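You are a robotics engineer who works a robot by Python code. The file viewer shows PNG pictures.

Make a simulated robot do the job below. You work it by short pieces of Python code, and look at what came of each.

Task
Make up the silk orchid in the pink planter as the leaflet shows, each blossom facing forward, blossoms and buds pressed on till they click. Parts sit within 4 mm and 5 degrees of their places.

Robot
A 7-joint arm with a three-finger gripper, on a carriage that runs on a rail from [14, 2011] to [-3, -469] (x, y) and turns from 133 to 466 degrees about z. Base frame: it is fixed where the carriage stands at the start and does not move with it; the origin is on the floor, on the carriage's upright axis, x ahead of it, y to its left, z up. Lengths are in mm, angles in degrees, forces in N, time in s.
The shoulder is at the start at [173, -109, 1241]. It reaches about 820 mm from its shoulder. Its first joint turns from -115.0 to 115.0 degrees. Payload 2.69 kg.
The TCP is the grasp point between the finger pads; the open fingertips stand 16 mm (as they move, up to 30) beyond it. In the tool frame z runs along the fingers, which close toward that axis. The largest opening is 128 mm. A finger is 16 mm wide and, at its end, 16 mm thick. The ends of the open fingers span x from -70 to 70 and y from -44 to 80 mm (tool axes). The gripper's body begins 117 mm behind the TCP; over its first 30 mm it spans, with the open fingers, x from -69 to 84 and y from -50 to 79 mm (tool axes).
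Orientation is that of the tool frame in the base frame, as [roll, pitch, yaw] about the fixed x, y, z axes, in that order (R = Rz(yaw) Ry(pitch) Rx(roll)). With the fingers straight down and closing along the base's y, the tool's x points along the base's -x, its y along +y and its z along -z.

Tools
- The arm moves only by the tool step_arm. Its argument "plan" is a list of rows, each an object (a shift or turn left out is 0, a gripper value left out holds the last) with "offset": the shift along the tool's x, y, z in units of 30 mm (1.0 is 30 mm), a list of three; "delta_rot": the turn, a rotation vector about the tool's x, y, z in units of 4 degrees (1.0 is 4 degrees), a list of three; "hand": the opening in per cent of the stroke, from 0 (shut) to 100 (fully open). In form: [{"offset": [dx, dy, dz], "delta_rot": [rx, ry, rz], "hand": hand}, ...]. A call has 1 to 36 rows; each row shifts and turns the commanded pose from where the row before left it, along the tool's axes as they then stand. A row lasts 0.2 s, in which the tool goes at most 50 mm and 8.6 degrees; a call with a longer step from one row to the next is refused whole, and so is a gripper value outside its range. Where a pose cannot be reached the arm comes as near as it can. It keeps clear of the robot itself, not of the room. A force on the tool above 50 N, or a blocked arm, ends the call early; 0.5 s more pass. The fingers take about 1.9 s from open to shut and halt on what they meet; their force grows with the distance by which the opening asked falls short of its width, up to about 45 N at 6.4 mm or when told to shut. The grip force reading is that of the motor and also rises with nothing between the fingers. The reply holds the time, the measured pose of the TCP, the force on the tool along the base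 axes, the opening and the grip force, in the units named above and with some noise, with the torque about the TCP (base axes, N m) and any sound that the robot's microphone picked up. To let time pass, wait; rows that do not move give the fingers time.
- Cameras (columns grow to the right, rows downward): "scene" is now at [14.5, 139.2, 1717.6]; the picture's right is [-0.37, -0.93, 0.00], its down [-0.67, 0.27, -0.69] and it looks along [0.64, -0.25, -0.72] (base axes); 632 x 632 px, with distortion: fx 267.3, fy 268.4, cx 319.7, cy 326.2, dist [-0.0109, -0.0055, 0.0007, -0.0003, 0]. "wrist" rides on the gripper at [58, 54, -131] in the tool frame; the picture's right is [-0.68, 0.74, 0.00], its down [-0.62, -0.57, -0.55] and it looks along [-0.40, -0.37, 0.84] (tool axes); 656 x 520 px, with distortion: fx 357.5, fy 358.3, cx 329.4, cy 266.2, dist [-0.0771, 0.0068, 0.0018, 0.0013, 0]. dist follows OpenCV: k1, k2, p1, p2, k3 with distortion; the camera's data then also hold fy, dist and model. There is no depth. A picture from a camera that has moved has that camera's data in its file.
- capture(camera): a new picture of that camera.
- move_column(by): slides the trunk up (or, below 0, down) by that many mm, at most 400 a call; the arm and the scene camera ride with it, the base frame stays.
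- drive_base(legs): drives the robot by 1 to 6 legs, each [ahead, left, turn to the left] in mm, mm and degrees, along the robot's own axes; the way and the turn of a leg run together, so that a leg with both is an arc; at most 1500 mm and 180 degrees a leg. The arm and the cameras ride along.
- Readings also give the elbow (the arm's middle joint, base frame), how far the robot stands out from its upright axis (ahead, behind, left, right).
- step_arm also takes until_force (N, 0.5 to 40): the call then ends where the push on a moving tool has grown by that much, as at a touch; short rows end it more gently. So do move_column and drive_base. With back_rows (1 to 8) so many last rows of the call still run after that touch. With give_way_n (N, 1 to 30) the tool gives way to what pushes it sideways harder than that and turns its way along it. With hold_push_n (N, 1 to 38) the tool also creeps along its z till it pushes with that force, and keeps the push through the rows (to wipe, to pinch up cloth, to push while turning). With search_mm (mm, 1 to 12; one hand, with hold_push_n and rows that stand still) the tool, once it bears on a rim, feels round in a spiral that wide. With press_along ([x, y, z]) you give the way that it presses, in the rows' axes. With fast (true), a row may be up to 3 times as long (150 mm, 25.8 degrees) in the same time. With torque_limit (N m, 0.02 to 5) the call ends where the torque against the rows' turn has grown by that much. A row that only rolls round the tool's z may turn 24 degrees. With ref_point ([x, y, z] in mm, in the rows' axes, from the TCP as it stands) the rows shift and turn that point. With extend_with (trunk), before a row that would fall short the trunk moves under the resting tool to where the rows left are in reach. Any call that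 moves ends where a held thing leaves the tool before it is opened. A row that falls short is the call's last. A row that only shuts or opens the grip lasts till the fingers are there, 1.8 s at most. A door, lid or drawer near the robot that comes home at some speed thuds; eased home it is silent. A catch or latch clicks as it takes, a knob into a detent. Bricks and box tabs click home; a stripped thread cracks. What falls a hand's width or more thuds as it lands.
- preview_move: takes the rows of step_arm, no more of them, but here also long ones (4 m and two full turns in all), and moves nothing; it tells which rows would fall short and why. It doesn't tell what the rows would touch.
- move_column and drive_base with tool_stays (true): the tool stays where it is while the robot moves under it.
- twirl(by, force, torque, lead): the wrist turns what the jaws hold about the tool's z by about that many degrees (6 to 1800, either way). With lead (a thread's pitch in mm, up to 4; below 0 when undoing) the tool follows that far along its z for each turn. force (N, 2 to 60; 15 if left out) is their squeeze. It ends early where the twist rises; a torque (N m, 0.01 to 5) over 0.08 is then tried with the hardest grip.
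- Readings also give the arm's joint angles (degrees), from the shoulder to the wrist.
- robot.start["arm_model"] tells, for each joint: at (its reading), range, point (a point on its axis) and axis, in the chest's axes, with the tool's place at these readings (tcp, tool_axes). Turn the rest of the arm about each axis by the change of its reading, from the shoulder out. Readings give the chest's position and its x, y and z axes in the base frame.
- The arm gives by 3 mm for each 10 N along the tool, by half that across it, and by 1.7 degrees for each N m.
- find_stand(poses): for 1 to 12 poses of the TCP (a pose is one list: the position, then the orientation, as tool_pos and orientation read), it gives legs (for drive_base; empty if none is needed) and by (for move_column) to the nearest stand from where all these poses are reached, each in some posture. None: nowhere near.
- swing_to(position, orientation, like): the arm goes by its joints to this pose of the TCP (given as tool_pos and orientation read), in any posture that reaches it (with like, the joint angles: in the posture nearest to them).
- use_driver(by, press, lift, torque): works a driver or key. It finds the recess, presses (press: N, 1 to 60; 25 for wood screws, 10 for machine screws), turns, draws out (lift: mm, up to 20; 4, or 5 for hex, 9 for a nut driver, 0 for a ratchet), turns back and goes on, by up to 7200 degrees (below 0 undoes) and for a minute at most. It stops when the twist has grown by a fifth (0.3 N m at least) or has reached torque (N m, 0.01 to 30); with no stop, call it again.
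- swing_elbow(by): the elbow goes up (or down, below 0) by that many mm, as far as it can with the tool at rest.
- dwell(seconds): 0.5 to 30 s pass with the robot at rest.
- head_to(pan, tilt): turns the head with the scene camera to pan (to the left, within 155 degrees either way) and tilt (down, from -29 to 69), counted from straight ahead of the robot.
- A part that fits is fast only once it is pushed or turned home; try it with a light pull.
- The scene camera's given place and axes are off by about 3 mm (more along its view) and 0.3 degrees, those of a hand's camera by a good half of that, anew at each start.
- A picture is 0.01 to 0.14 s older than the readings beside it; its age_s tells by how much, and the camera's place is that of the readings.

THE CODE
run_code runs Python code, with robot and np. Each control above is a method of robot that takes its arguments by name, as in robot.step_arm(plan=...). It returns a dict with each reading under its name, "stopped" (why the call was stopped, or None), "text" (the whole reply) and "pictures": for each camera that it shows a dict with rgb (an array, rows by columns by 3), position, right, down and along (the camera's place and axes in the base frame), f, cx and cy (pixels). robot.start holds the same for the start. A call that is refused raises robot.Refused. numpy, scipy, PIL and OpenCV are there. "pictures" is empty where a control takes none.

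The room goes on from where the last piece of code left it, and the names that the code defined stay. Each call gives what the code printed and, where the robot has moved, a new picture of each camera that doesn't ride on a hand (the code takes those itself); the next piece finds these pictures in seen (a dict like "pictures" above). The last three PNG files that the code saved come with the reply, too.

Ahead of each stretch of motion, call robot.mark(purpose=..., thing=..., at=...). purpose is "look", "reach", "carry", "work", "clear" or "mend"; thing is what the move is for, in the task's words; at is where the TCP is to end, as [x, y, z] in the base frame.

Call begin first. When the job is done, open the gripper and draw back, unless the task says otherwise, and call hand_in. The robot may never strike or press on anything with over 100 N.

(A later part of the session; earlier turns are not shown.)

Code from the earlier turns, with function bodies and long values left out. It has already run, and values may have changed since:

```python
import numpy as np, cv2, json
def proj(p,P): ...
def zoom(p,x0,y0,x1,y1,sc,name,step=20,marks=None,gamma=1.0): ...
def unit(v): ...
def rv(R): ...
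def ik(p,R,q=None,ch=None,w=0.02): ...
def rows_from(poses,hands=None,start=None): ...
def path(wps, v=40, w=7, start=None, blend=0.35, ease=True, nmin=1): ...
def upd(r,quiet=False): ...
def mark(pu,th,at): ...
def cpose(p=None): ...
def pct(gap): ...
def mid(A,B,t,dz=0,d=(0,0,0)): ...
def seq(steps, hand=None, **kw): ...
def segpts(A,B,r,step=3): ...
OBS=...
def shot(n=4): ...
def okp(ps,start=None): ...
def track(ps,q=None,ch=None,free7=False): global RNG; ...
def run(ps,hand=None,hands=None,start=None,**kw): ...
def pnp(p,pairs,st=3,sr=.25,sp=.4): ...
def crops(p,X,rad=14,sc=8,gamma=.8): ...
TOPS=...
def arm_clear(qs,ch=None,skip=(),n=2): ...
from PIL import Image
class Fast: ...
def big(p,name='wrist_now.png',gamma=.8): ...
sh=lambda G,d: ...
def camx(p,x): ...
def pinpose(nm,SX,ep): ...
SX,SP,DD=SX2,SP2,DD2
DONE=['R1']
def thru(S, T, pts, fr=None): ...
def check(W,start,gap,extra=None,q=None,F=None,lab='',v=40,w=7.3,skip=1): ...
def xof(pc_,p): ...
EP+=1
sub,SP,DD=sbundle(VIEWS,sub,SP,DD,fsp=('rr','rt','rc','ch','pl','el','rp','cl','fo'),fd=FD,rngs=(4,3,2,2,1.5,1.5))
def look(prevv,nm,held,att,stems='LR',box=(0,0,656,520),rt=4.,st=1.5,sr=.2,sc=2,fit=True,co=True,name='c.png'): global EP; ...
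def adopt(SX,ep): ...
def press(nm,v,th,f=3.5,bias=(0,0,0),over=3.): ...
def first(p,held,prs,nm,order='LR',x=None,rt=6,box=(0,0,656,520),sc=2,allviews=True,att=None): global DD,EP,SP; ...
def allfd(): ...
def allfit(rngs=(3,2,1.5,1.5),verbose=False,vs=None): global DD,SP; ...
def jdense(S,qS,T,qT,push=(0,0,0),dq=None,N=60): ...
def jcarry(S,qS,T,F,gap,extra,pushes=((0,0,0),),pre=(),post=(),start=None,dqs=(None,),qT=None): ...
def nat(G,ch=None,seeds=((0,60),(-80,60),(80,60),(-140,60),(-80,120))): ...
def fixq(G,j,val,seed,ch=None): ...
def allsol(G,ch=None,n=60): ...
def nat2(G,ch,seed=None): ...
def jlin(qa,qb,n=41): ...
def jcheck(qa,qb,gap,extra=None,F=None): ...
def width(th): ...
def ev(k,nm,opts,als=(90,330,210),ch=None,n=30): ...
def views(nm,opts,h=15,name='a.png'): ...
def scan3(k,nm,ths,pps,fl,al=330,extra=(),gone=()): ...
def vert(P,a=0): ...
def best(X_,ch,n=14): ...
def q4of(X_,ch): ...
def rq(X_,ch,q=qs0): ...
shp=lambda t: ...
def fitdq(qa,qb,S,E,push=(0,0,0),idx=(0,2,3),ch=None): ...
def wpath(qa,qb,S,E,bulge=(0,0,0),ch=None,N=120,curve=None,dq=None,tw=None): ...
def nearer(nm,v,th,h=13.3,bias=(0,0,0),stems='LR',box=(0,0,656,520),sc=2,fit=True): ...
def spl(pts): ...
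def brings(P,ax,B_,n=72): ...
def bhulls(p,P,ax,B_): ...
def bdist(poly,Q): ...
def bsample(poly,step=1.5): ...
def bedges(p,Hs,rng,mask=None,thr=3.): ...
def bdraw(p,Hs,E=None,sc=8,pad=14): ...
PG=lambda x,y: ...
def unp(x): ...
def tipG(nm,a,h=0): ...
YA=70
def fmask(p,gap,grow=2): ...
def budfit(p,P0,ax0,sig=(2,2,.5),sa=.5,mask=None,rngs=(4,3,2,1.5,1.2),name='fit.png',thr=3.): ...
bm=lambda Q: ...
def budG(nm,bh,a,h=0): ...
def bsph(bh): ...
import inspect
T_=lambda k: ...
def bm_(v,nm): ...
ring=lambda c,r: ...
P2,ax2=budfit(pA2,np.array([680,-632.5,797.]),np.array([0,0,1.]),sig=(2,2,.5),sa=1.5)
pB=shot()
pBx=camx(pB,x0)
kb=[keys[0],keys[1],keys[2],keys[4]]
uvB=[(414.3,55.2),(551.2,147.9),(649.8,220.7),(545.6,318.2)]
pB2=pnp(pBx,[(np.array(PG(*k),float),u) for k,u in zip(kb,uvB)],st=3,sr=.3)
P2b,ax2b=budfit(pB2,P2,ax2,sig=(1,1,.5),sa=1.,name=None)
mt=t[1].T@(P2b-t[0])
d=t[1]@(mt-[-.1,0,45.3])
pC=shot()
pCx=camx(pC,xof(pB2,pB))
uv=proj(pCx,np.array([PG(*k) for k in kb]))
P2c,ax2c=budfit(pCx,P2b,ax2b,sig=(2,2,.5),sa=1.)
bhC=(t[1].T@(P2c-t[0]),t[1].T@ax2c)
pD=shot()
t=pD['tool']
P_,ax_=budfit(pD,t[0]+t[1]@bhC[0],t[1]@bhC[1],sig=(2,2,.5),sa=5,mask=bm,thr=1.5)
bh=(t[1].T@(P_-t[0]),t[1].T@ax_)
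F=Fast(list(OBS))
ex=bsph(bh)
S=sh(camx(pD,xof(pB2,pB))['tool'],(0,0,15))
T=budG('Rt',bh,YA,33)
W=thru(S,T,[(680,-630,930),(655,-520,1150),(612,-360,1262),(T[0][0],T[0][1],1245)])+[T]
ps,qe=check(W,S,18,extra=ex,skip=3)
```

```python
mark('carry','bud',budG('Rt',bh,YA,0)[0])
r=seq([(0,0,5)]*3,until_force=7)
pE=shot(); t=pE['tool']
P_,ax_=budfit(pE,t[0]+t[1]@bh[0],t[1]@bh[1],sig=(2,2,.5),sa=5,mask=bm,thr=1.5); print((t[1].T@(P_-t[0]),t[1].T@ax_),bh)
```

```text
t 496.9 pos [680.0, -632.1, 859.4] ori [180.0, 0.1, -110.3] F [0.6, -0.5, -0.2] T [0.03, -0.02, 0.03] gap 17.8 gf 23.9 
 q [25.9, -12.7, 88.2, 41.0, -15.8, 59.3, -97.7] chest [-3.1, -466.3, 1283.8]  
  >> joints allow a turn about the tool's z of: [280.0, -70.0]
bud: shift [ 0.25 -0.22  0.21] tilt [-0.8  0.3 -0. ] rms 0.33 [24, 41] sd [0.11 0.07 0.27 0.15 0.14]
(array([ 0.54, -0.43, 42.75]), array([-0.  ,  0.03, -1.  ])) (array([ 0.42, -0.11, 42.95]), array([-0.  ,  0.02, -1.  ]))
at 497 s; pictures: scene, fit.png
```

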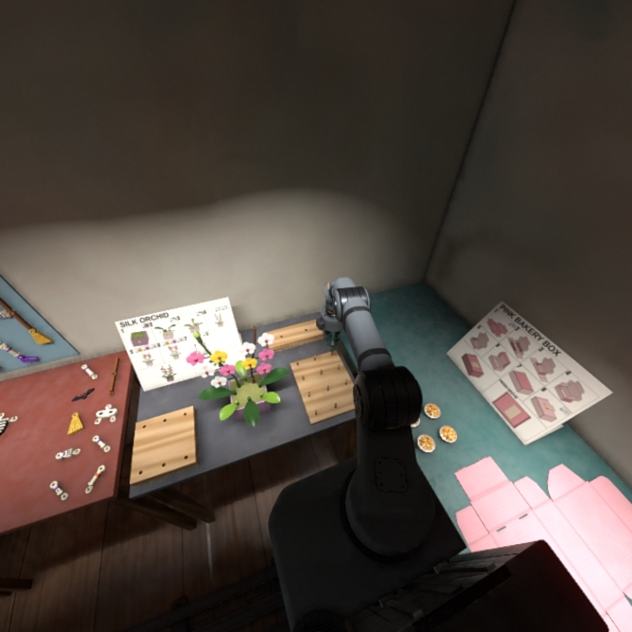

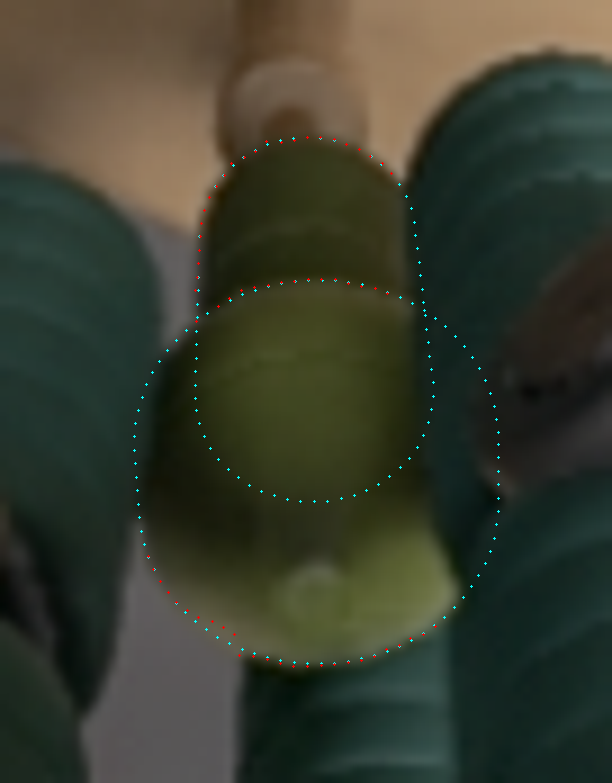

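```python
bh=(np.array([.5,-.4,43.0]),unit(np.array([0,.027,-1.]))); ex=bsph(bh)
S=camx(pE,xof(pB2,pB))['tool']; T=budG('Rt',bh,YA,30)
W=thru(S,T,[(680,-630,930),(655,-520,1140),(613,-365,1250),(T[0][0],T[0][1],1240)])+[T]
ps,qe=check(W,S,18,extra=ex,skip=3); ps=ps[:-1]+[mid(ps[-2],ps[-1],.65),ps[-1]]
ok=okp(ps,start=S); print(ok)
if ok[0]:
    r=run(ps,start=S); pH=shot(); big(pH)
    print({k:proj(pH,np.array([TOPS[k]],float))[0].round(1).tolist() for k in TOPS})
```

```text
16 rows; clear [(15.5, 'stemR', 'held', 68), (78.7, 'table', 'held', 0)] of 72 
   q end [ 11. -31.  35.  65. -28.  97. -79.   0.] err 0.0 |q5|,|q7| max [32. 97.] q6 57.0 107.0 arm [(203.6, 'R5', 'j6', 2), (217.7, 'stemR', 'j6', 3)]
(True, 'every row is in reach')
t 500.8 pos [615.5, -333.9, 1214.9] ori [178.3, 0.6, -110.3] F [-0.1, 0.1, 0.6] T [0.0, -0.01, 0.01] gap 17.8 gf 23.3 
 q [10.8, -29.7, 37.0, 61.0, -29.0, 99.7, -80.3] chest [-3.1, -465.8, 1284.6]  
  >> joints allow a turn about the tool's z of: [260.0, -90.0]
 cam-err [ 7.59 -1.18  1.52] [-0.11  0.35 -0.26]
{'B': 370.4, 'L': 418.7, 'FL': 437.6, 'F': 409.4, 'R': 357.7, 'FR': 377.8}
at 501 s; pictures: scene, wrist_now.png
```

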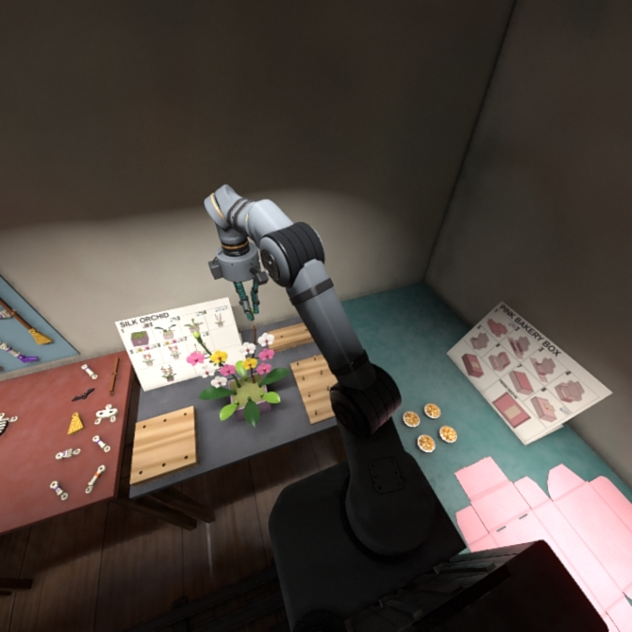

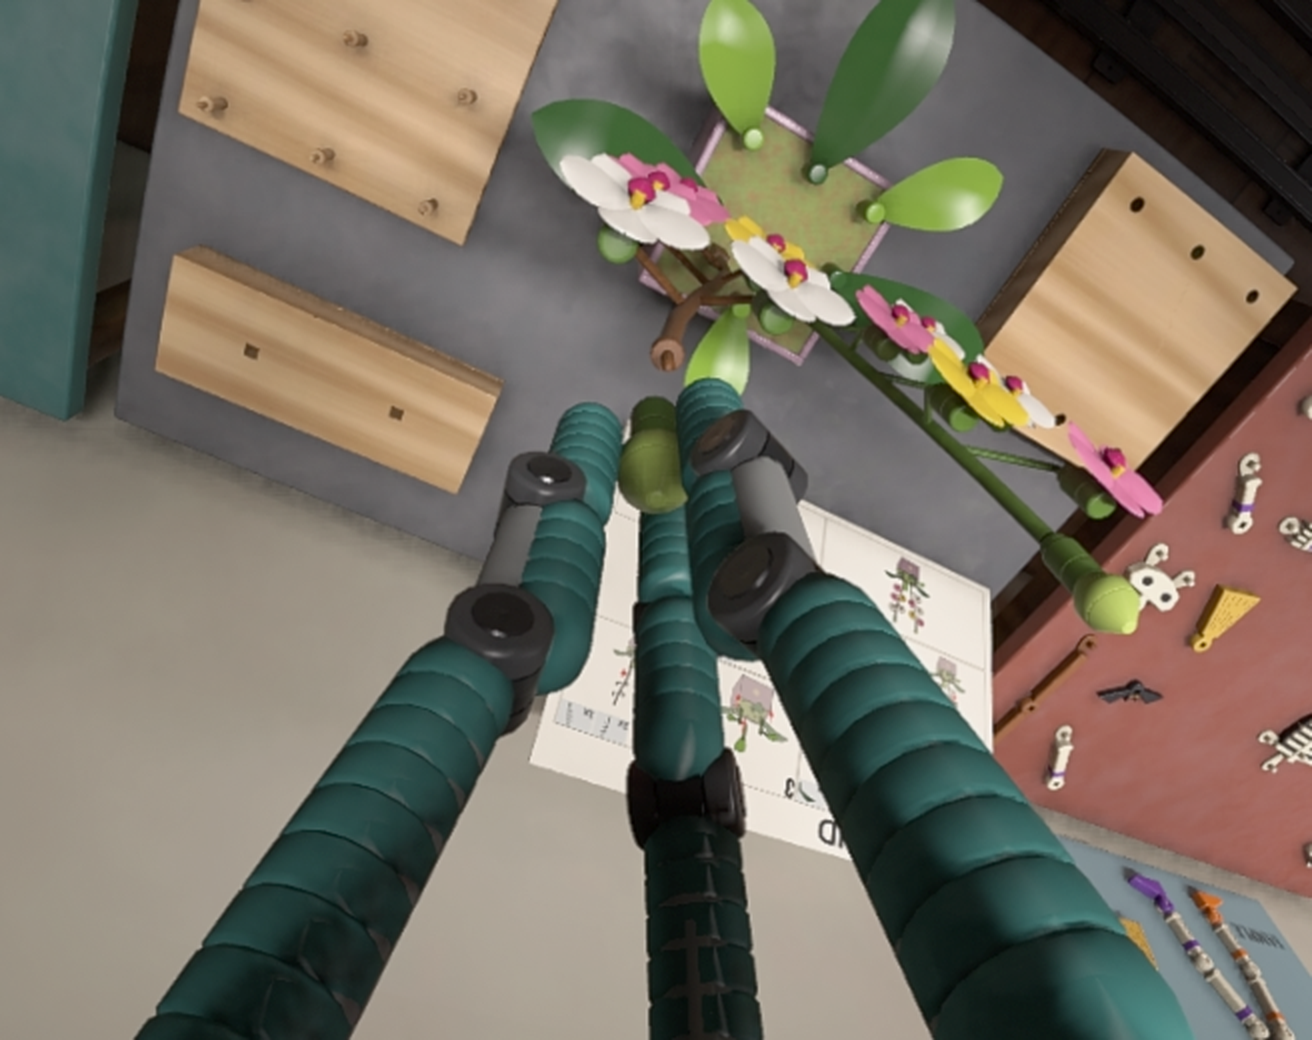

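```python
print(proj(pH,np.array([TOPS[k] for k in('FR','F','FL','B','L')],float)).round(1))
crops(pH,[(376,69),(408.5,86.5),(437,106),(370,155),(418,139)],rad=12,sc=9).save('b.png')
t=pH['tool']; P_,ax_=budfit(pH,t[0]+t[1]@bh[0],t[1]@bh[1],sig=(2,2,.3),sa=3,mask=bm,thr=1.5); print((t[1].T@(P_-t[0]),t[1].T@ax_),bh)
```

```text
[[377.8  69.5]
 [409.4  87. ]
 [437.6 106.8]
 [370.4 153.5]
 [418.7 139.2]]
[[376.0, 69.0], [408.5, 86.5], [437.0, 106.0], [370.0, 155.0], [418.0, 139.0]]
bud: shift [ 0.03  0.07 -0.23] tilt [0.4 0.4 0. ] rms 0.21 [24, 42] sd [0.12 0.07 0.3  0.17 0.14]
(array([ 0.42, -0.41, 43.23]), array([-0.01,  0.02, -1.  ])) (array([ 0.5, -0.4, 43. ]), array([ 0.  ,  0.03, -1.  ]))
at 501 s; pictures: b.png, fit.png
```

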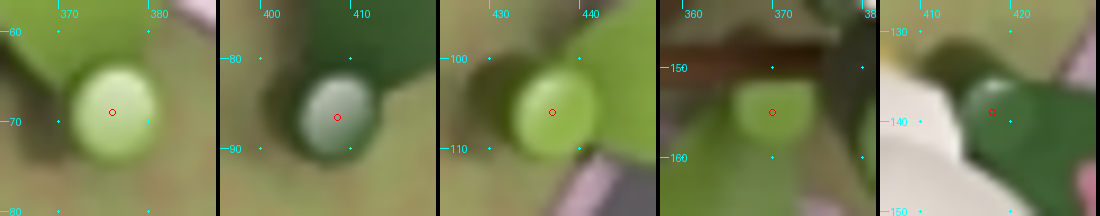

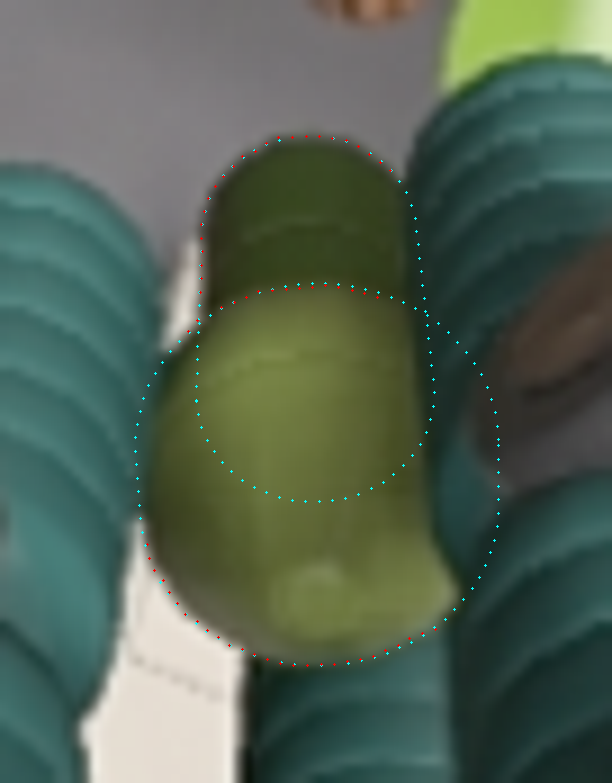

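```python
bh=(t[1].T@(P_-t[0]),t[1].T@ax_)
prs=[(T_('FR'),(376.2,69.1)),(T_('F'),(408.6,86.6)),(T_('FL'),(437.2,106.1)),(T_('B'),(370.1,153.8))]
vH=first(pH,None,prs,'Rt',box=(240,40,600,330),sc=4)
bm_(vH,'Rt'); print(pinpose('Rt',SX,EP), vH['tool'][0]-cpose()[0])
p=camx(vH['p'],vH['x']); c_,z_=pinpose('Rt',SX,EP); t=vH['tool']; mo=t[0]+t[1]@bh[0]
mk=list(proj(p,ring(c_,SP['rc'])))+list(proj(p,np.array([c_,c_+z_*11.5,mo])))
a=zoom(p,305,160,365,220,12,None,step=10,gamma=.7); b=zoom(p,305,160,365,220,12,None,step=10,gamma=.7,marks=mk)
im=Image.new('RGB',(a.width*2+4,a.height)); im.paste(a,(0,0)); im.paste(b,(a.width+4,0)); im.save('z.png')
```

```text
pnp [-0.28  1.44 -2.54  0.04  0.11 -0.53] res px [ 0.3  0.1 -0.1 -0.1 -0.1  0.  -0.1 -0.1] sd [2.94 2.96 2.45]
coarse L [-1.4  1.4  2.3 -0.5  0.1] score 0.27
coarse R [-0.4  0.3 -2.8 -0.2 -0.3] score 0.48
cam [ 1.91  2.05 -2.98 -0.02  0.37 -0.47] {'pts': [0.3, 0.1, -0.1, -0.0, -0.1, 0.1, -0.2, 0.1], 'L': (0.18, 277), 'R': (0.35, 224), 'R1': (0.14, 51), 'R2': (0.16, 64), 'L1': (0.24, 50), 'L2': (0.14, 139), 'R3': (0.11, 63), 'L3': (0.23, 77), 'L4': (0.23, 159), 'R4': (0.15, 173), 'R5': (0.2, 177), 'L5': (0.25, 151)}
stem (47, 'L') [ 0.08 -0.16  0.19 -1.08 -0.82 -0.58]
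stem (47, 'R') [ 0.2   0.21 -0.13  0.75 -0.54  0.06]
all: cam [ 1.77  1.22 -2.59  0.07  0.35 -0.47] {'pts': [0.3, 0.2, -0.1, -0.0, -0.1, 0.1, -0.2, 0.0], 'L': (0.18, 276), 'R': (0.35, 227), 'R1': (0.15, 51), 'R2': (0.18, 64), 'L1': (0.17, 50), 'L2': (0.15, 138), 'R3': (0.12, 62), 'L3': (0.22, 77), 'L4': (0.19, 160), 'R4': (0.13, 173), 'R5': (0.19, 177), 'L5': (0.22, 151)} [[0.09, -0.14, -0.01, -1.09, -0.81, -0.64], [0.17, 0.19, 0.05, 0.83, -0.52, 0.09]] fo -0.50
{'L1': [0.2, 0.3, 0.5], 'L2': [-0.1, 0.2, 0.4], 'L3': [0.6, -0.0, -0.1], 'L4': [-0.3, 0.1, 0.4], 'L5': [1.1, -0.2, -0.1], 'Lt': [0.3, -0.2, 0.5], 'R1': [0.1, 0.2, 0.6], 'R2': [-0.1, 0.3, 0.3], 'R3': [0.3, -0.2, -0.2], 'R4': [-0.2, 0.1, 0.4], 'R5': [0.7, -0.0, -0.2], 'Rt': [0.5, -0.2, 0.6], 'Rb1': [-0.4, 0.7, 0.5], 'Rr1': [-0.1, -0.4, -0.2], 'Rb2': [0.1, 0.4, 0.2], 'Rr2': [-0.1, -0.1, -0.2], 'Lb1': [-0.6, 0.9, 0.5], 'Lr1': [-0.3, 0.3, 0.2], 'Lb2': [-0.1, 0.3, 0.2], 'Lr2': [-0.0, 0.8, 0.3], 'Rb3': [-0.2, 1.1, 0.8], 'Rr3': [0.1, 0.0, -0.1], 'Lb3': [-0.8, 1.2, 0.6], 'Lr3': [-0.2, 0.4, 0.1], 'Lb4': [-0.2, 0.3, 0.1], 'Lr4': [-0.2, 0.2, 0.4], 'Rb4': [-0.0, 0.4, 0.3], 'Rr4': [-0.1, 0.1, -0.1], 'Rb5': [-0.1, 0.8, 0.5], 'Rr5': [-0.3, -0.5, -0.2], 'Lb5': [-0.7, 1.1, 0.6], 'Lr5': [-0.1, 0.6, -0.2]}
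m [ 8.55 -0.59 28.35] side [ 8.81 -0.18  0.08] h 28.28 axis diff [1.16 0.5  0.  ]
(array([ 606.59, -331.38, 1140.92]), array([-0.01, -0.01,  1.  ])) [ 1.27  0.84 -2.95]
at 501 s; pictures: c.png, z.png
```

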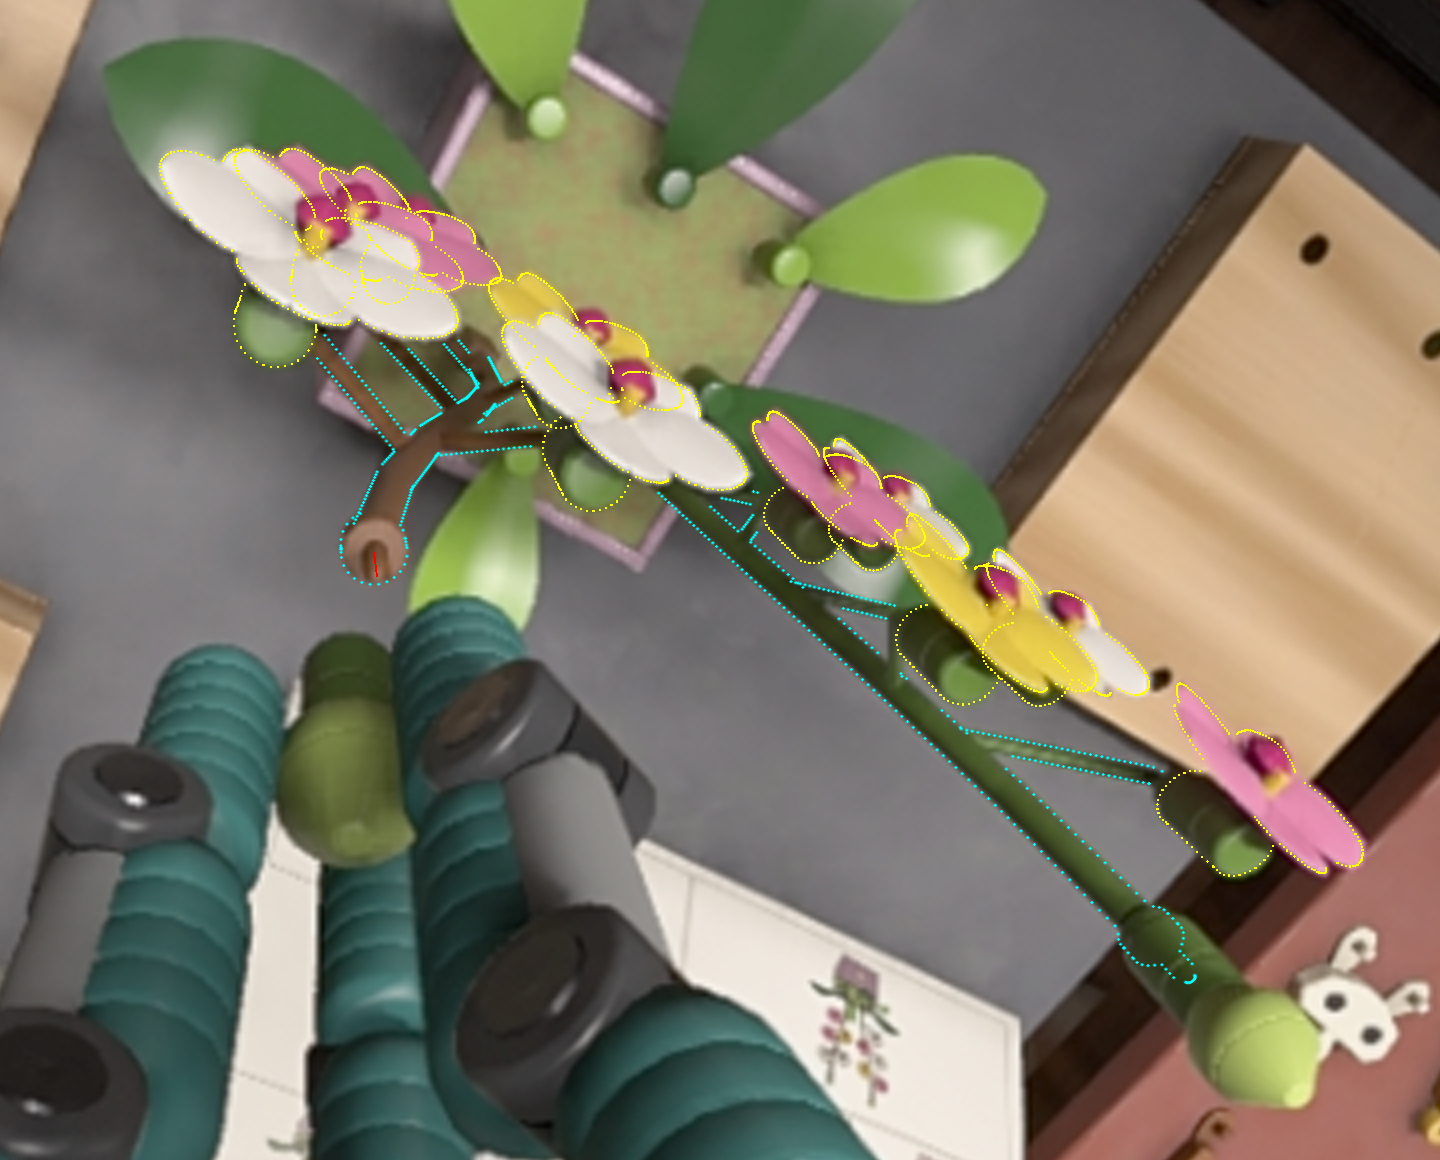

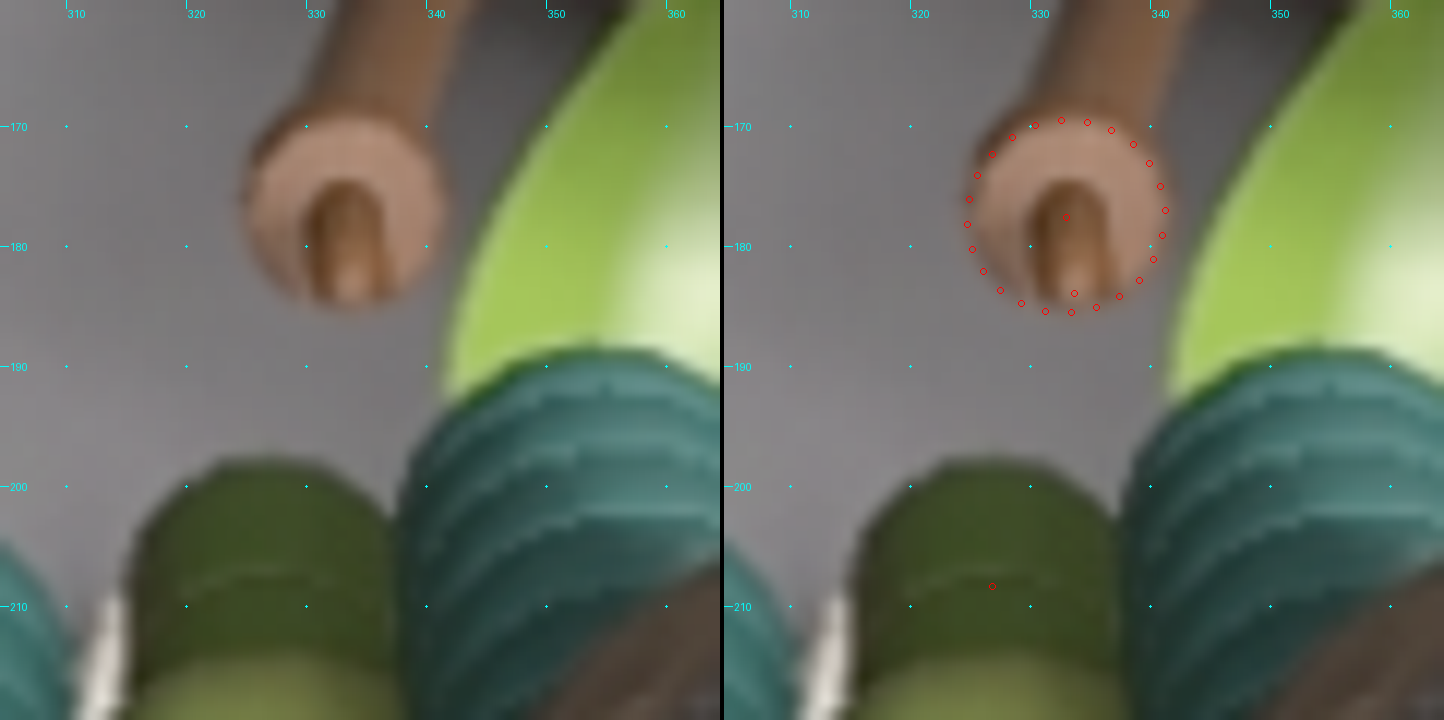

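```python
adopt(SX,EP); S=vH['tool']; A_=budG('Rt',bh,YA,24.5); B_=budG('Rt',bh,YA,15.5); print(rv(A_[1]@S[1].T))
ps=[mid(S,A_,.5),A_,mid(A_,B_,.4),mid(A_,B_,.75),B_]; mark('carry','bud',B_[0]); r=run(ps,start=S)
v1=look(vH,'Rt',None,DONE,box=(240,100,440,280),sc=5); bm_(v1,'Rt')
def zz(v,nm):
    p=camx(v['p'],v['x']); c_,z_=pinpose(nm,SX,EP); t=v['tool']; mo=t[0]+t[1]@bh[0]
    mk=list(proj(p,ring(c_,SP['rc'])))+list(proj(p,np.array([c_,c_+z_*11.5,mo]))); print(np.round(mk[-3:],1).tolist())
    a=zoom(p,300,165,360,225,12,None,step=10,gamma=.7); b=zoom(p,300,165,360,225,12,None,step=10,gamma=.7,marks=mk)
    im=Image.new('RGB',(a.width*2+4,a.height)); im.paste(a,(0,0)); im.paste(b,(a.width+4,0)); im.save('z.png')
zz(v1,'Rt')
```

```text
[ 0.5  -1.17  0.71]
t 502.1 pos [605.4, -335.2, 1202.3] ori [178.9, 1.7, -109.5] F [0.5, -0.5, -0.3] T [0.01, 0.0, -0.02] gap 17.8 gf 22.7 
 q [16.2, -37.0, 35.2, 67.2, -25.5, 92.1, -76.2] chest [-1.9, -466.2, 1283.3]  
  >> joints allow a turn about the tool's z of: [250.0, -90.0]
 cam-err [-3.31 -2.9   3.08] [ 0.24 -0.21  0.39]
coarse R [-2.3 -0.1 -2.2  0.   0.5] score 0.40
cam [ 1.18  0.11 -0.13  0.   -0.15 -0.01] {'L': (0.19, 253), 'R': (0.35, 197), 'R1': (0.13, 67), 'R2': (0.2, 79), 'L1': (0.12, 60), 'L2': (0.19, 148), 'R3': (0.16, 78), 'L3': (0.19, 74), 'L4': (0.18, 163), 'R4': (0.16, 174), 'R5': (0.14, 173), 'L5': (0.23, 158)}
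stem (48, 'L') [-0.01 -0.06  0.07 -0.91 -0.85 -0.8 ]
stem (48, 'R') [-0.18  0.04 -0.05  0.93 -0.54  0.06]
m [-0.1  -1.31 15.87] side [ 0.05 -1.05 -0.02] h 15.89 axis diff [ 0.   -0.22 -0.  ]
[[328.0, 197.8], [328.5, 205.9], [326.8, 208.4]]
at 502 s; pictures: scene, c.png, z.png
```

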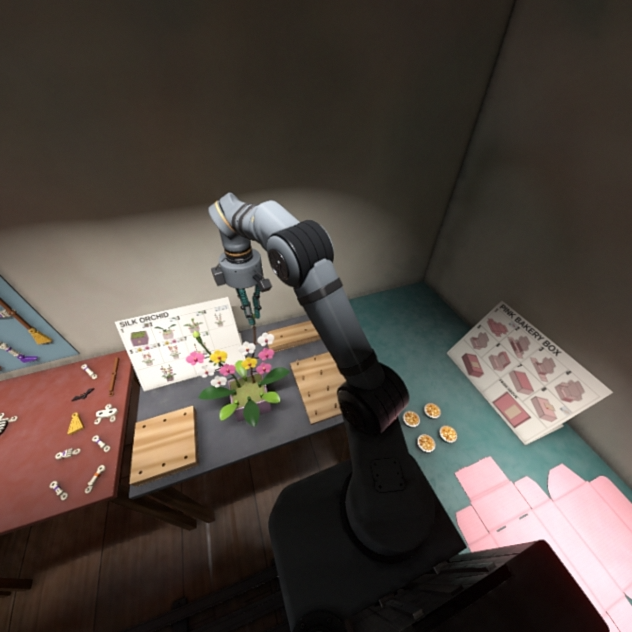

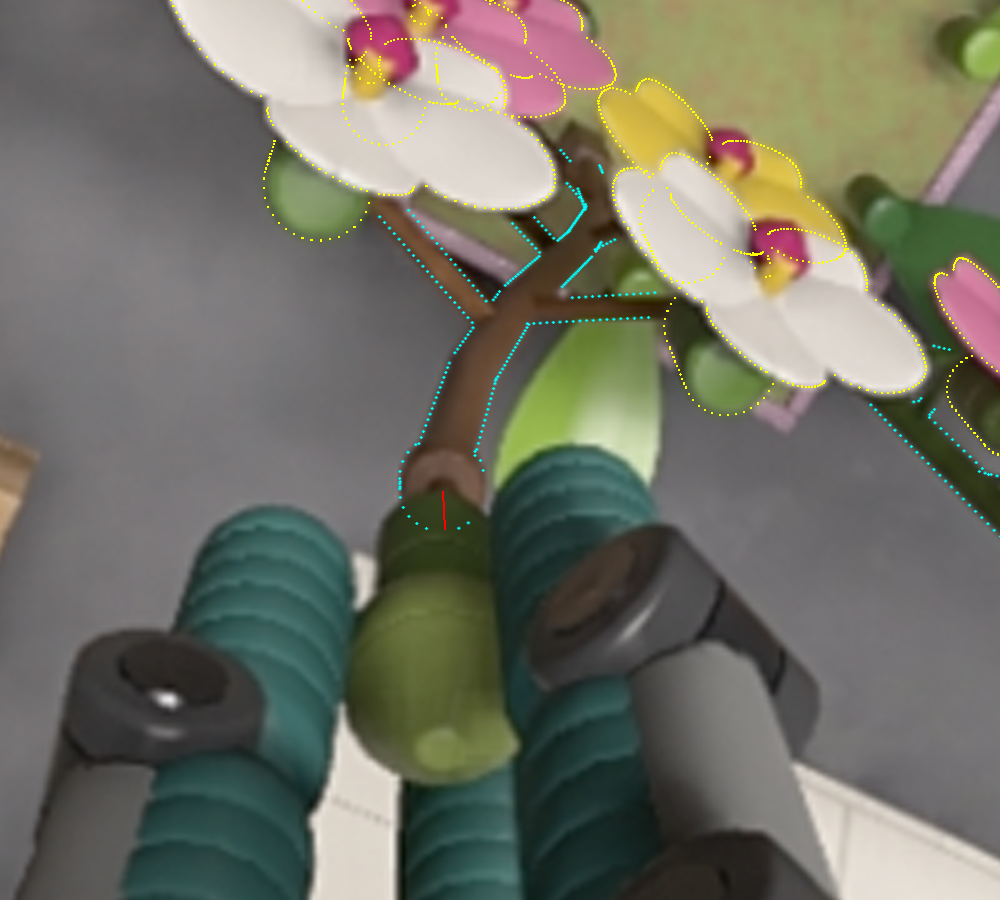

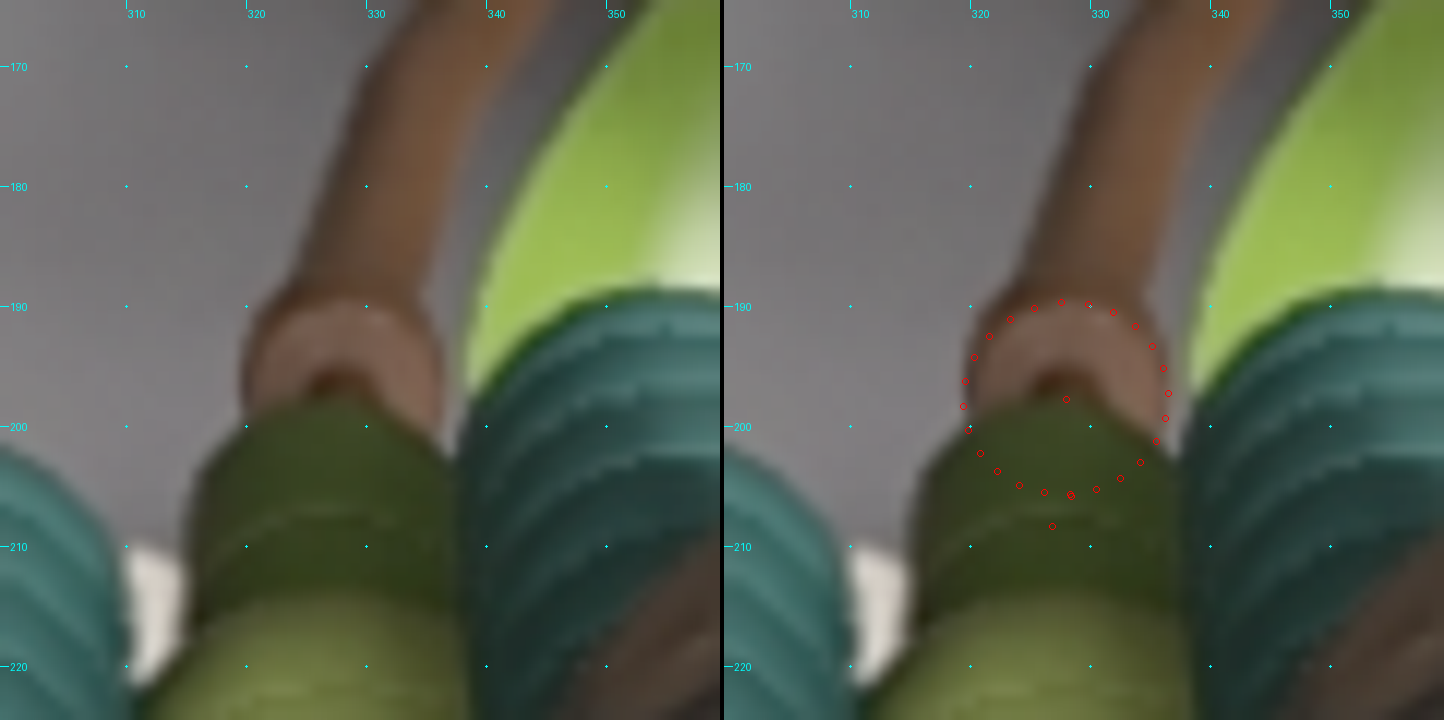

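```python
c_,z_=pinpose('Rt',SX,EP); mark('work','bud',v1['tool'][0]-v1['m'])
r=seq([np.array([0,.75,0])-z_*1.1,np.array([0,.25,0])-z_*1.1,-z_*1.1],until_force=3.5)
v2=look(v1,'Rt',None,DONE,box=(240,100,440,280),sc=5); bm_(v2,'Rt'); zz(v2,'Rt')
```

```text
t 502.9 pos [604.7, -333.5, 1199.8] ori [178.9, 1.7, -109.5] F [-0.4, -0.2, -0.3] T [0.02, 0.01, -0.01] gap 17.8 gf 22.7 
 q [16.2, -37.2, 35.2, 67.5, -25.4, 91.7, -75.8] chest [-1.8, -466.0, 1283.3]  
  >> joints allow a turn about the tool's z of: [250.0, -90.0]
coarse R [ 1.5 -0.4 -1.2 -0.1  0.1] score 0.45
cam [-0.61  0.35 -0.24  0.04  0.12  0.06] {'L': (0.2, 256), 'R': (0.28, 205), 'R1': (0.14, 67), 'R2': (0.19, 79), 'L1': (0.1, 60), 'L2': (0.19, 148), 'R3': (0.15, 78), 'L3': (0.18, 74), 'L4': (0.21, 162), 'R4': (0.17, 174), 'R5': (0.13, 173), 'L5': (0.21, 158)}
stem (49, 'L') [ 0.1  -0.08  0.05 -0.92 -0.82 -0.78]
stem (49, 'R') [ 0.    0.02 -0.01  0.94 -0.54  0.08]
m [-0.66  0.63 14.11] side [-0.53  0.87  0.01] h 14.10 axis diff [-0.   -0.23 -0.  ]
[[324.6, 198.4], [324.9, 206.6], [326.8, 208.4]]
at 503 s; pictures: scene, c.png, z.png
```

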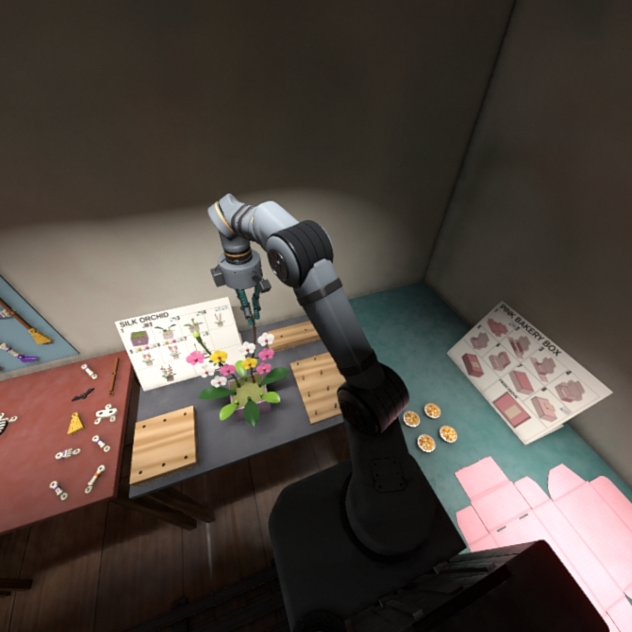

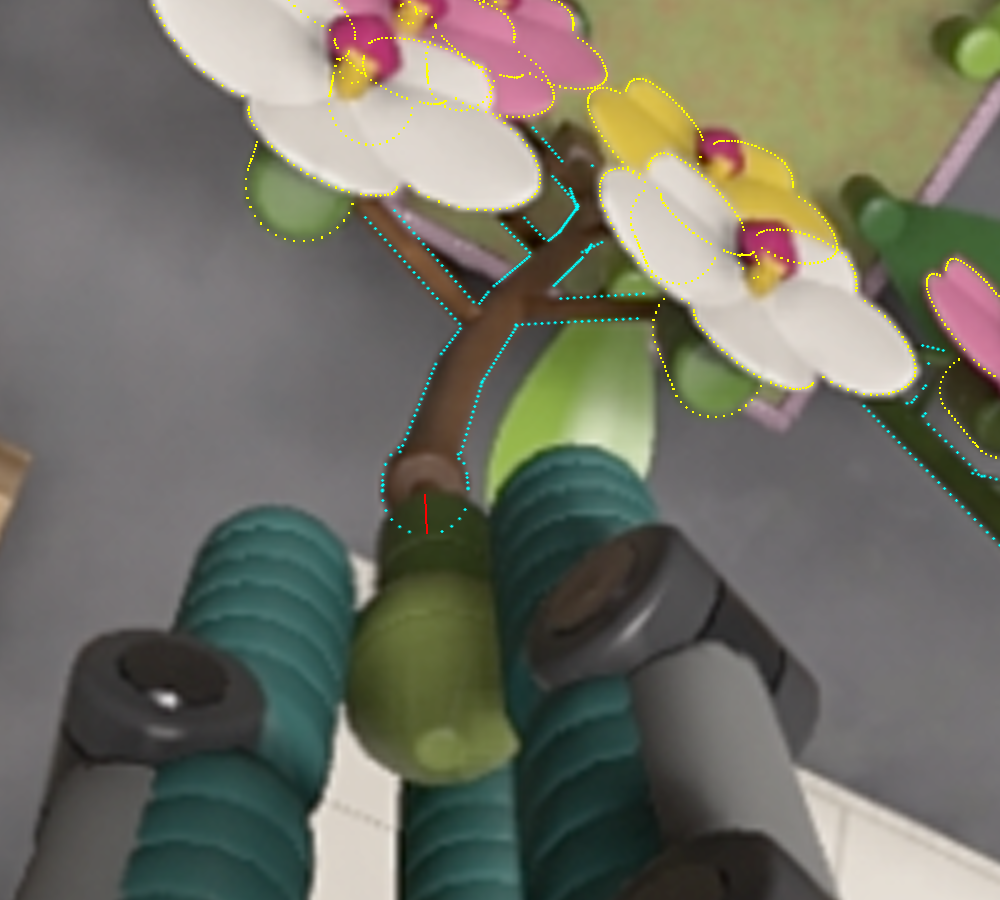

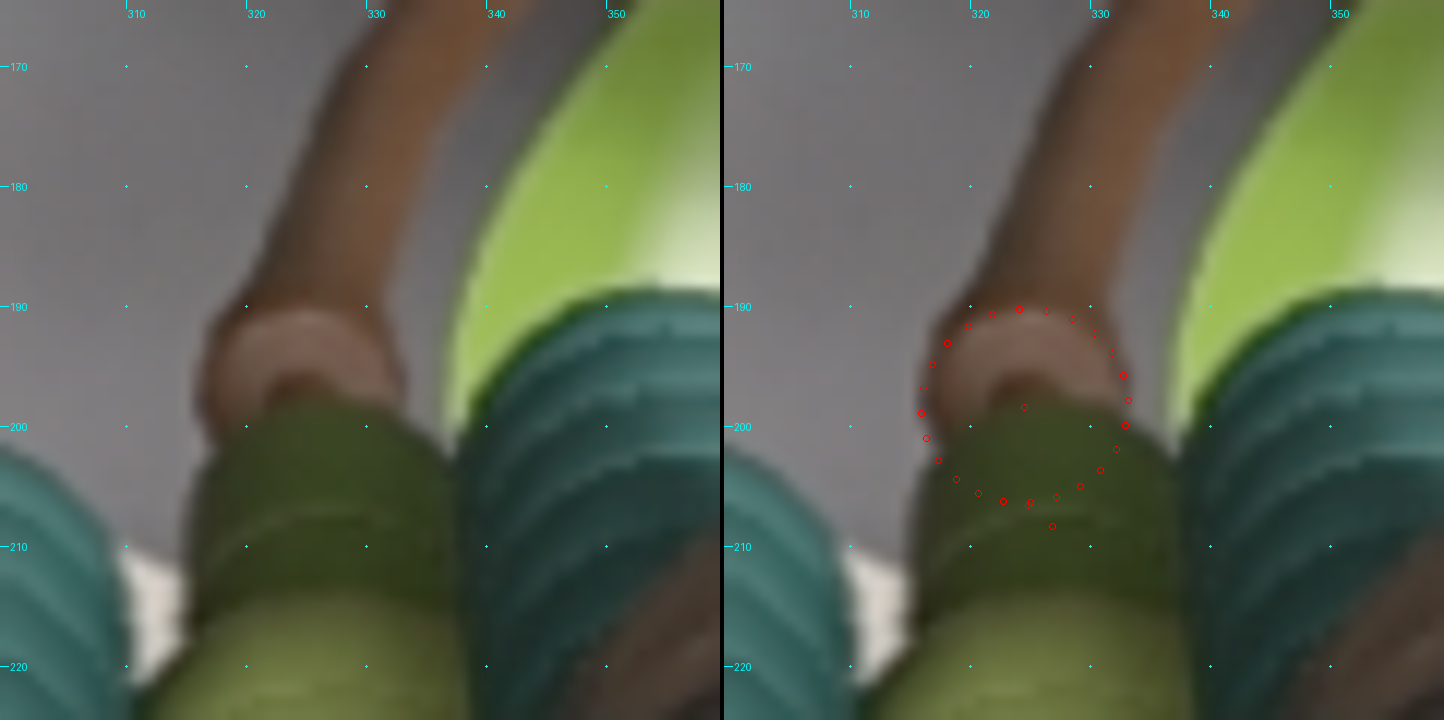

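```python
c_,z_=pinpose('Rt',SX,EP); m=v2['m']; side=m-z_*(m@z_)
r=press('Rt',v2,'bud',bias=side*.45,over=4.5)
print([l for l in r['text'].split('\n') if 'heard' in l])
v3=look(v2,'Rt',None,DONE,box=(240,100,440,280),sc=5); bm_(v3,'Rt')
```

```text
t 505.3 pos [605.9, -334.0, 1187.4] ori [179.0, 1.6, -109.5] F [-0.7, -0.1, -0.7] T [-0.05, -0.02, -0.01] gap 17.8 gf 22.3 
 q [17.0, -38.2, 36.0, 69.4, -24.1, 88.3, -74.3] chest [-1.8, -465.9, 1283.3] STOP stopped in row 9: the force on the tool changed by as much as was asked; the commanded pose now lies on the row's line, as far along as the tool got
  >> joints allow a turn about the tool's z of: [250.0, -90.0]
  >> heard: snap
  >> stopped in row 9: the force on the tool changed by as much as was asked; the commanded pose now lies on the row's line, as far along as the tool got
['heard: snap']
coarse R [ 1.2  0.5 -1.2 -0.1  0.3] score 0.41
cam [-0.24  0.08 -0.49  0.01  0.07  0.02] {'L': (0.21, 254), 'R': (0.34, 193), 'R1': (0.19, 68), 'R2': (0.17, 80), 'L1': (0.11, 59), 'L2': (0.19, 149), 'R3': (0.15, 80), 'L3': (0.19, 73), 'L4': (0.2, 163), 'R4': (0.13, 175), 'R5': (0.15, 172), 'L5': (0.27, 157)}
stem (50, 'L') [-0.03 -0.13 -0.09 -0.99 -0.74 -0.74]
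stem (50, 'R') [ 0.07  0.11  0.17  0.9  -0.42  0.11]
m [-0.26 -0.02  0.1 ] side [-0.26 -0.01 -0.  ] h 0.10 axis diff [-0.04 -0.1  -0.  ]
at 505 s; pictures: scene, c.png
```

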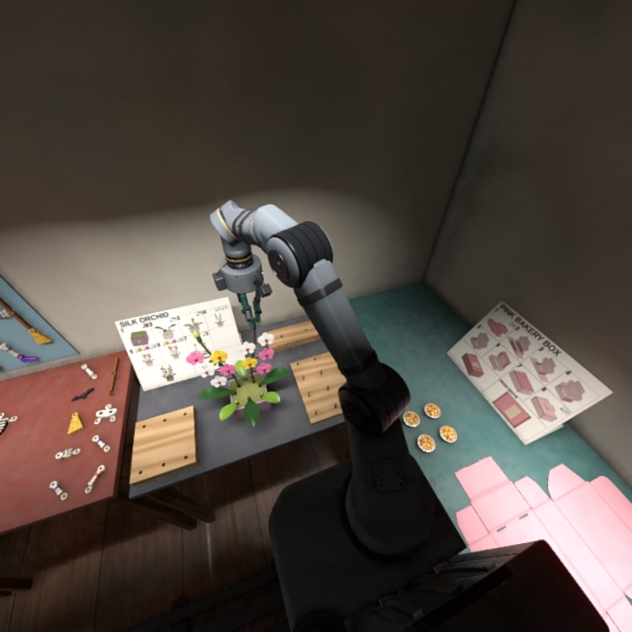

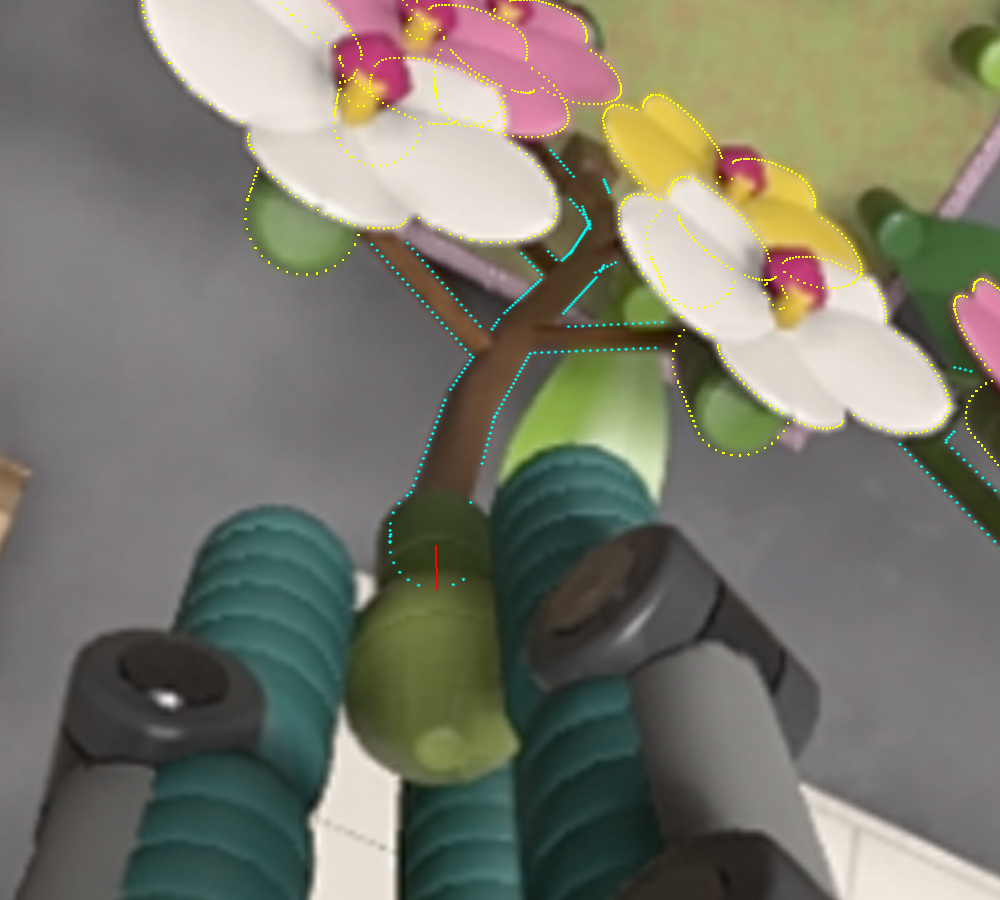

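```python
adopt(SX,EP); c_,z_=pinpose('Rt',SX,EP); S=v3['tool']
OBS['bud2']=np.concatenate([segpts(c_+z_*1,c_+z_*20,6.5),segpts(c_+z_*28,c_+z_*36,9.5)])
U=sh(S,z_*60); E_=(np.array([490,-440,1285.]),S[1])
W=[U,E_]; ps,qe=check(W,S,36,skip=7)
rows=[sh(S,z_*10),sh(S,z_*30),sh(S,z_*54)]+path([sh(U,z_*12),E_],start=sh(S,z_*54),v=36)
F=Fast(list(OBS)); hs=[36,36,36]+list(np.linspace(50,128,len(rows)-3))
for p_,h_ in zip(rows,hs): print(p_[0].round(),round(h_),F.why([p_],h_,n=2)[:1])
print(okp(rows,start=S)); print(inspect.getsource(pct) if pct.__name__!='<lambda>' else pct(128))
```

```text
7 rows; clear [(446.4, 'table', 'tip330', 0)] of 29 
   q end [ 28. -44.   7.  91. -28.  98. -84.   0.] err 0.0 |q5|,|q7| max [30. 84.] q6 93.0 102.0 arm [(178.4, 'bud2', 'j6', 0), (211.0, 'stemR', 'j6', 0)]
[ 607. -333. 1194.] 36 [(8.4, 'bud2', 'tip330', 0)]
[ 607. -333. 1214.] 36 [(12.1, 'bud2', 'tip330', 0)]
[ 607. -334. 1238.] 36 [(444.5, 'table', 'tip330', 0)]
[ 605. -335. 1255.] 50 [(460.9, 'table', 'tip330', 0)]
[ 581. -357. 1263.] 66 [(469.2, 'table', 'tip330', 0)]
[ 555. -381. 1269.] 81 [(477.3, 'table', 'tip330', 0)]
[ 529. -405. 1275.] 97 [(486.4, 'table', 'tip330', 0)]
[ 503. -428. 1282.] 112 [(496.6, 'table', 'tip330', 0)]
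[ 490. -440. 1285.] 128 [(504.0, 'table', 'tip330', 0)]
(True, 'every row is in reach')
at 505 s; pictures: scene
```

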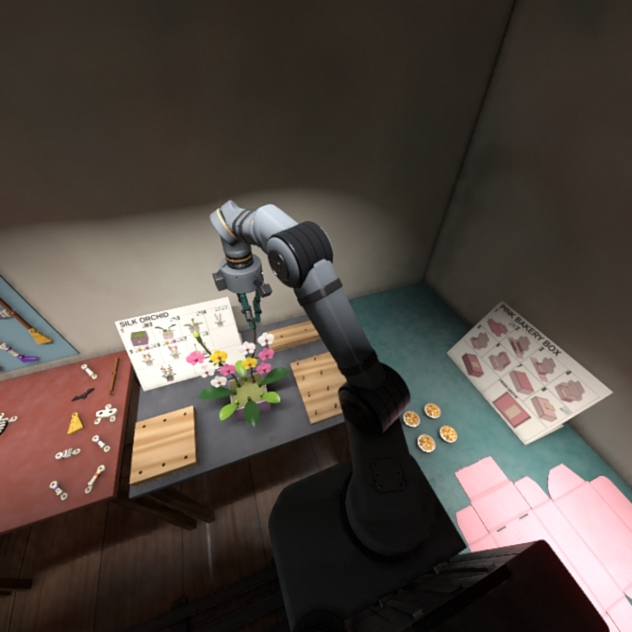

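```python
E_=(np.array([465,-355,1290.]),S[1])
rows=[sh(S,z_*10),sh(S,z_*30),sh(S,z_*54)]+path([sh(U,z_*14),E_],start=sh(S,z_*54),v=32)
hs=[36,36,36]+list(np.linspace(50,128,len(rows)-3))
ok=okp(rows,start=S); print(ok,track(rows)[-1].round(),arm_clear(track(rows)))
if ok[0]:
    mark('clear','bud',E_[0])
    plan=[{'hand':pct(36)}]+rows_from(rows,[pct(h) for h in hs],start=S)
    r=upd(robot.step_arm(plan=plan),False)
    pZ=shot(); big(pZ)
```

```text
(True, 'every row is in reach') [ 19. -48.   6.  92. -28.  99. -71.   0.] [(169.8, 'bud2', 'j6', 0), (202.4, 'stemR', 'j6', 0)]
t 508.4 pos [462.8, -354.7, 1291.4] ori [178.9, 1.6, -109.4] F [0.0, 0.3, -0.6] T [0.01, 0.05, 0.01] gap 127.6 gf 0.1 
 q [18.7, -47.2, 5.2, 92.0, -28.5, 98.7, -71.2] chest [-1.6, -465.9, 1283.3]  
  >> joints allow a turn about the tool's z of: [260.0, -100.0]
at 508 s; pictures: scene, wrist_now.png
```

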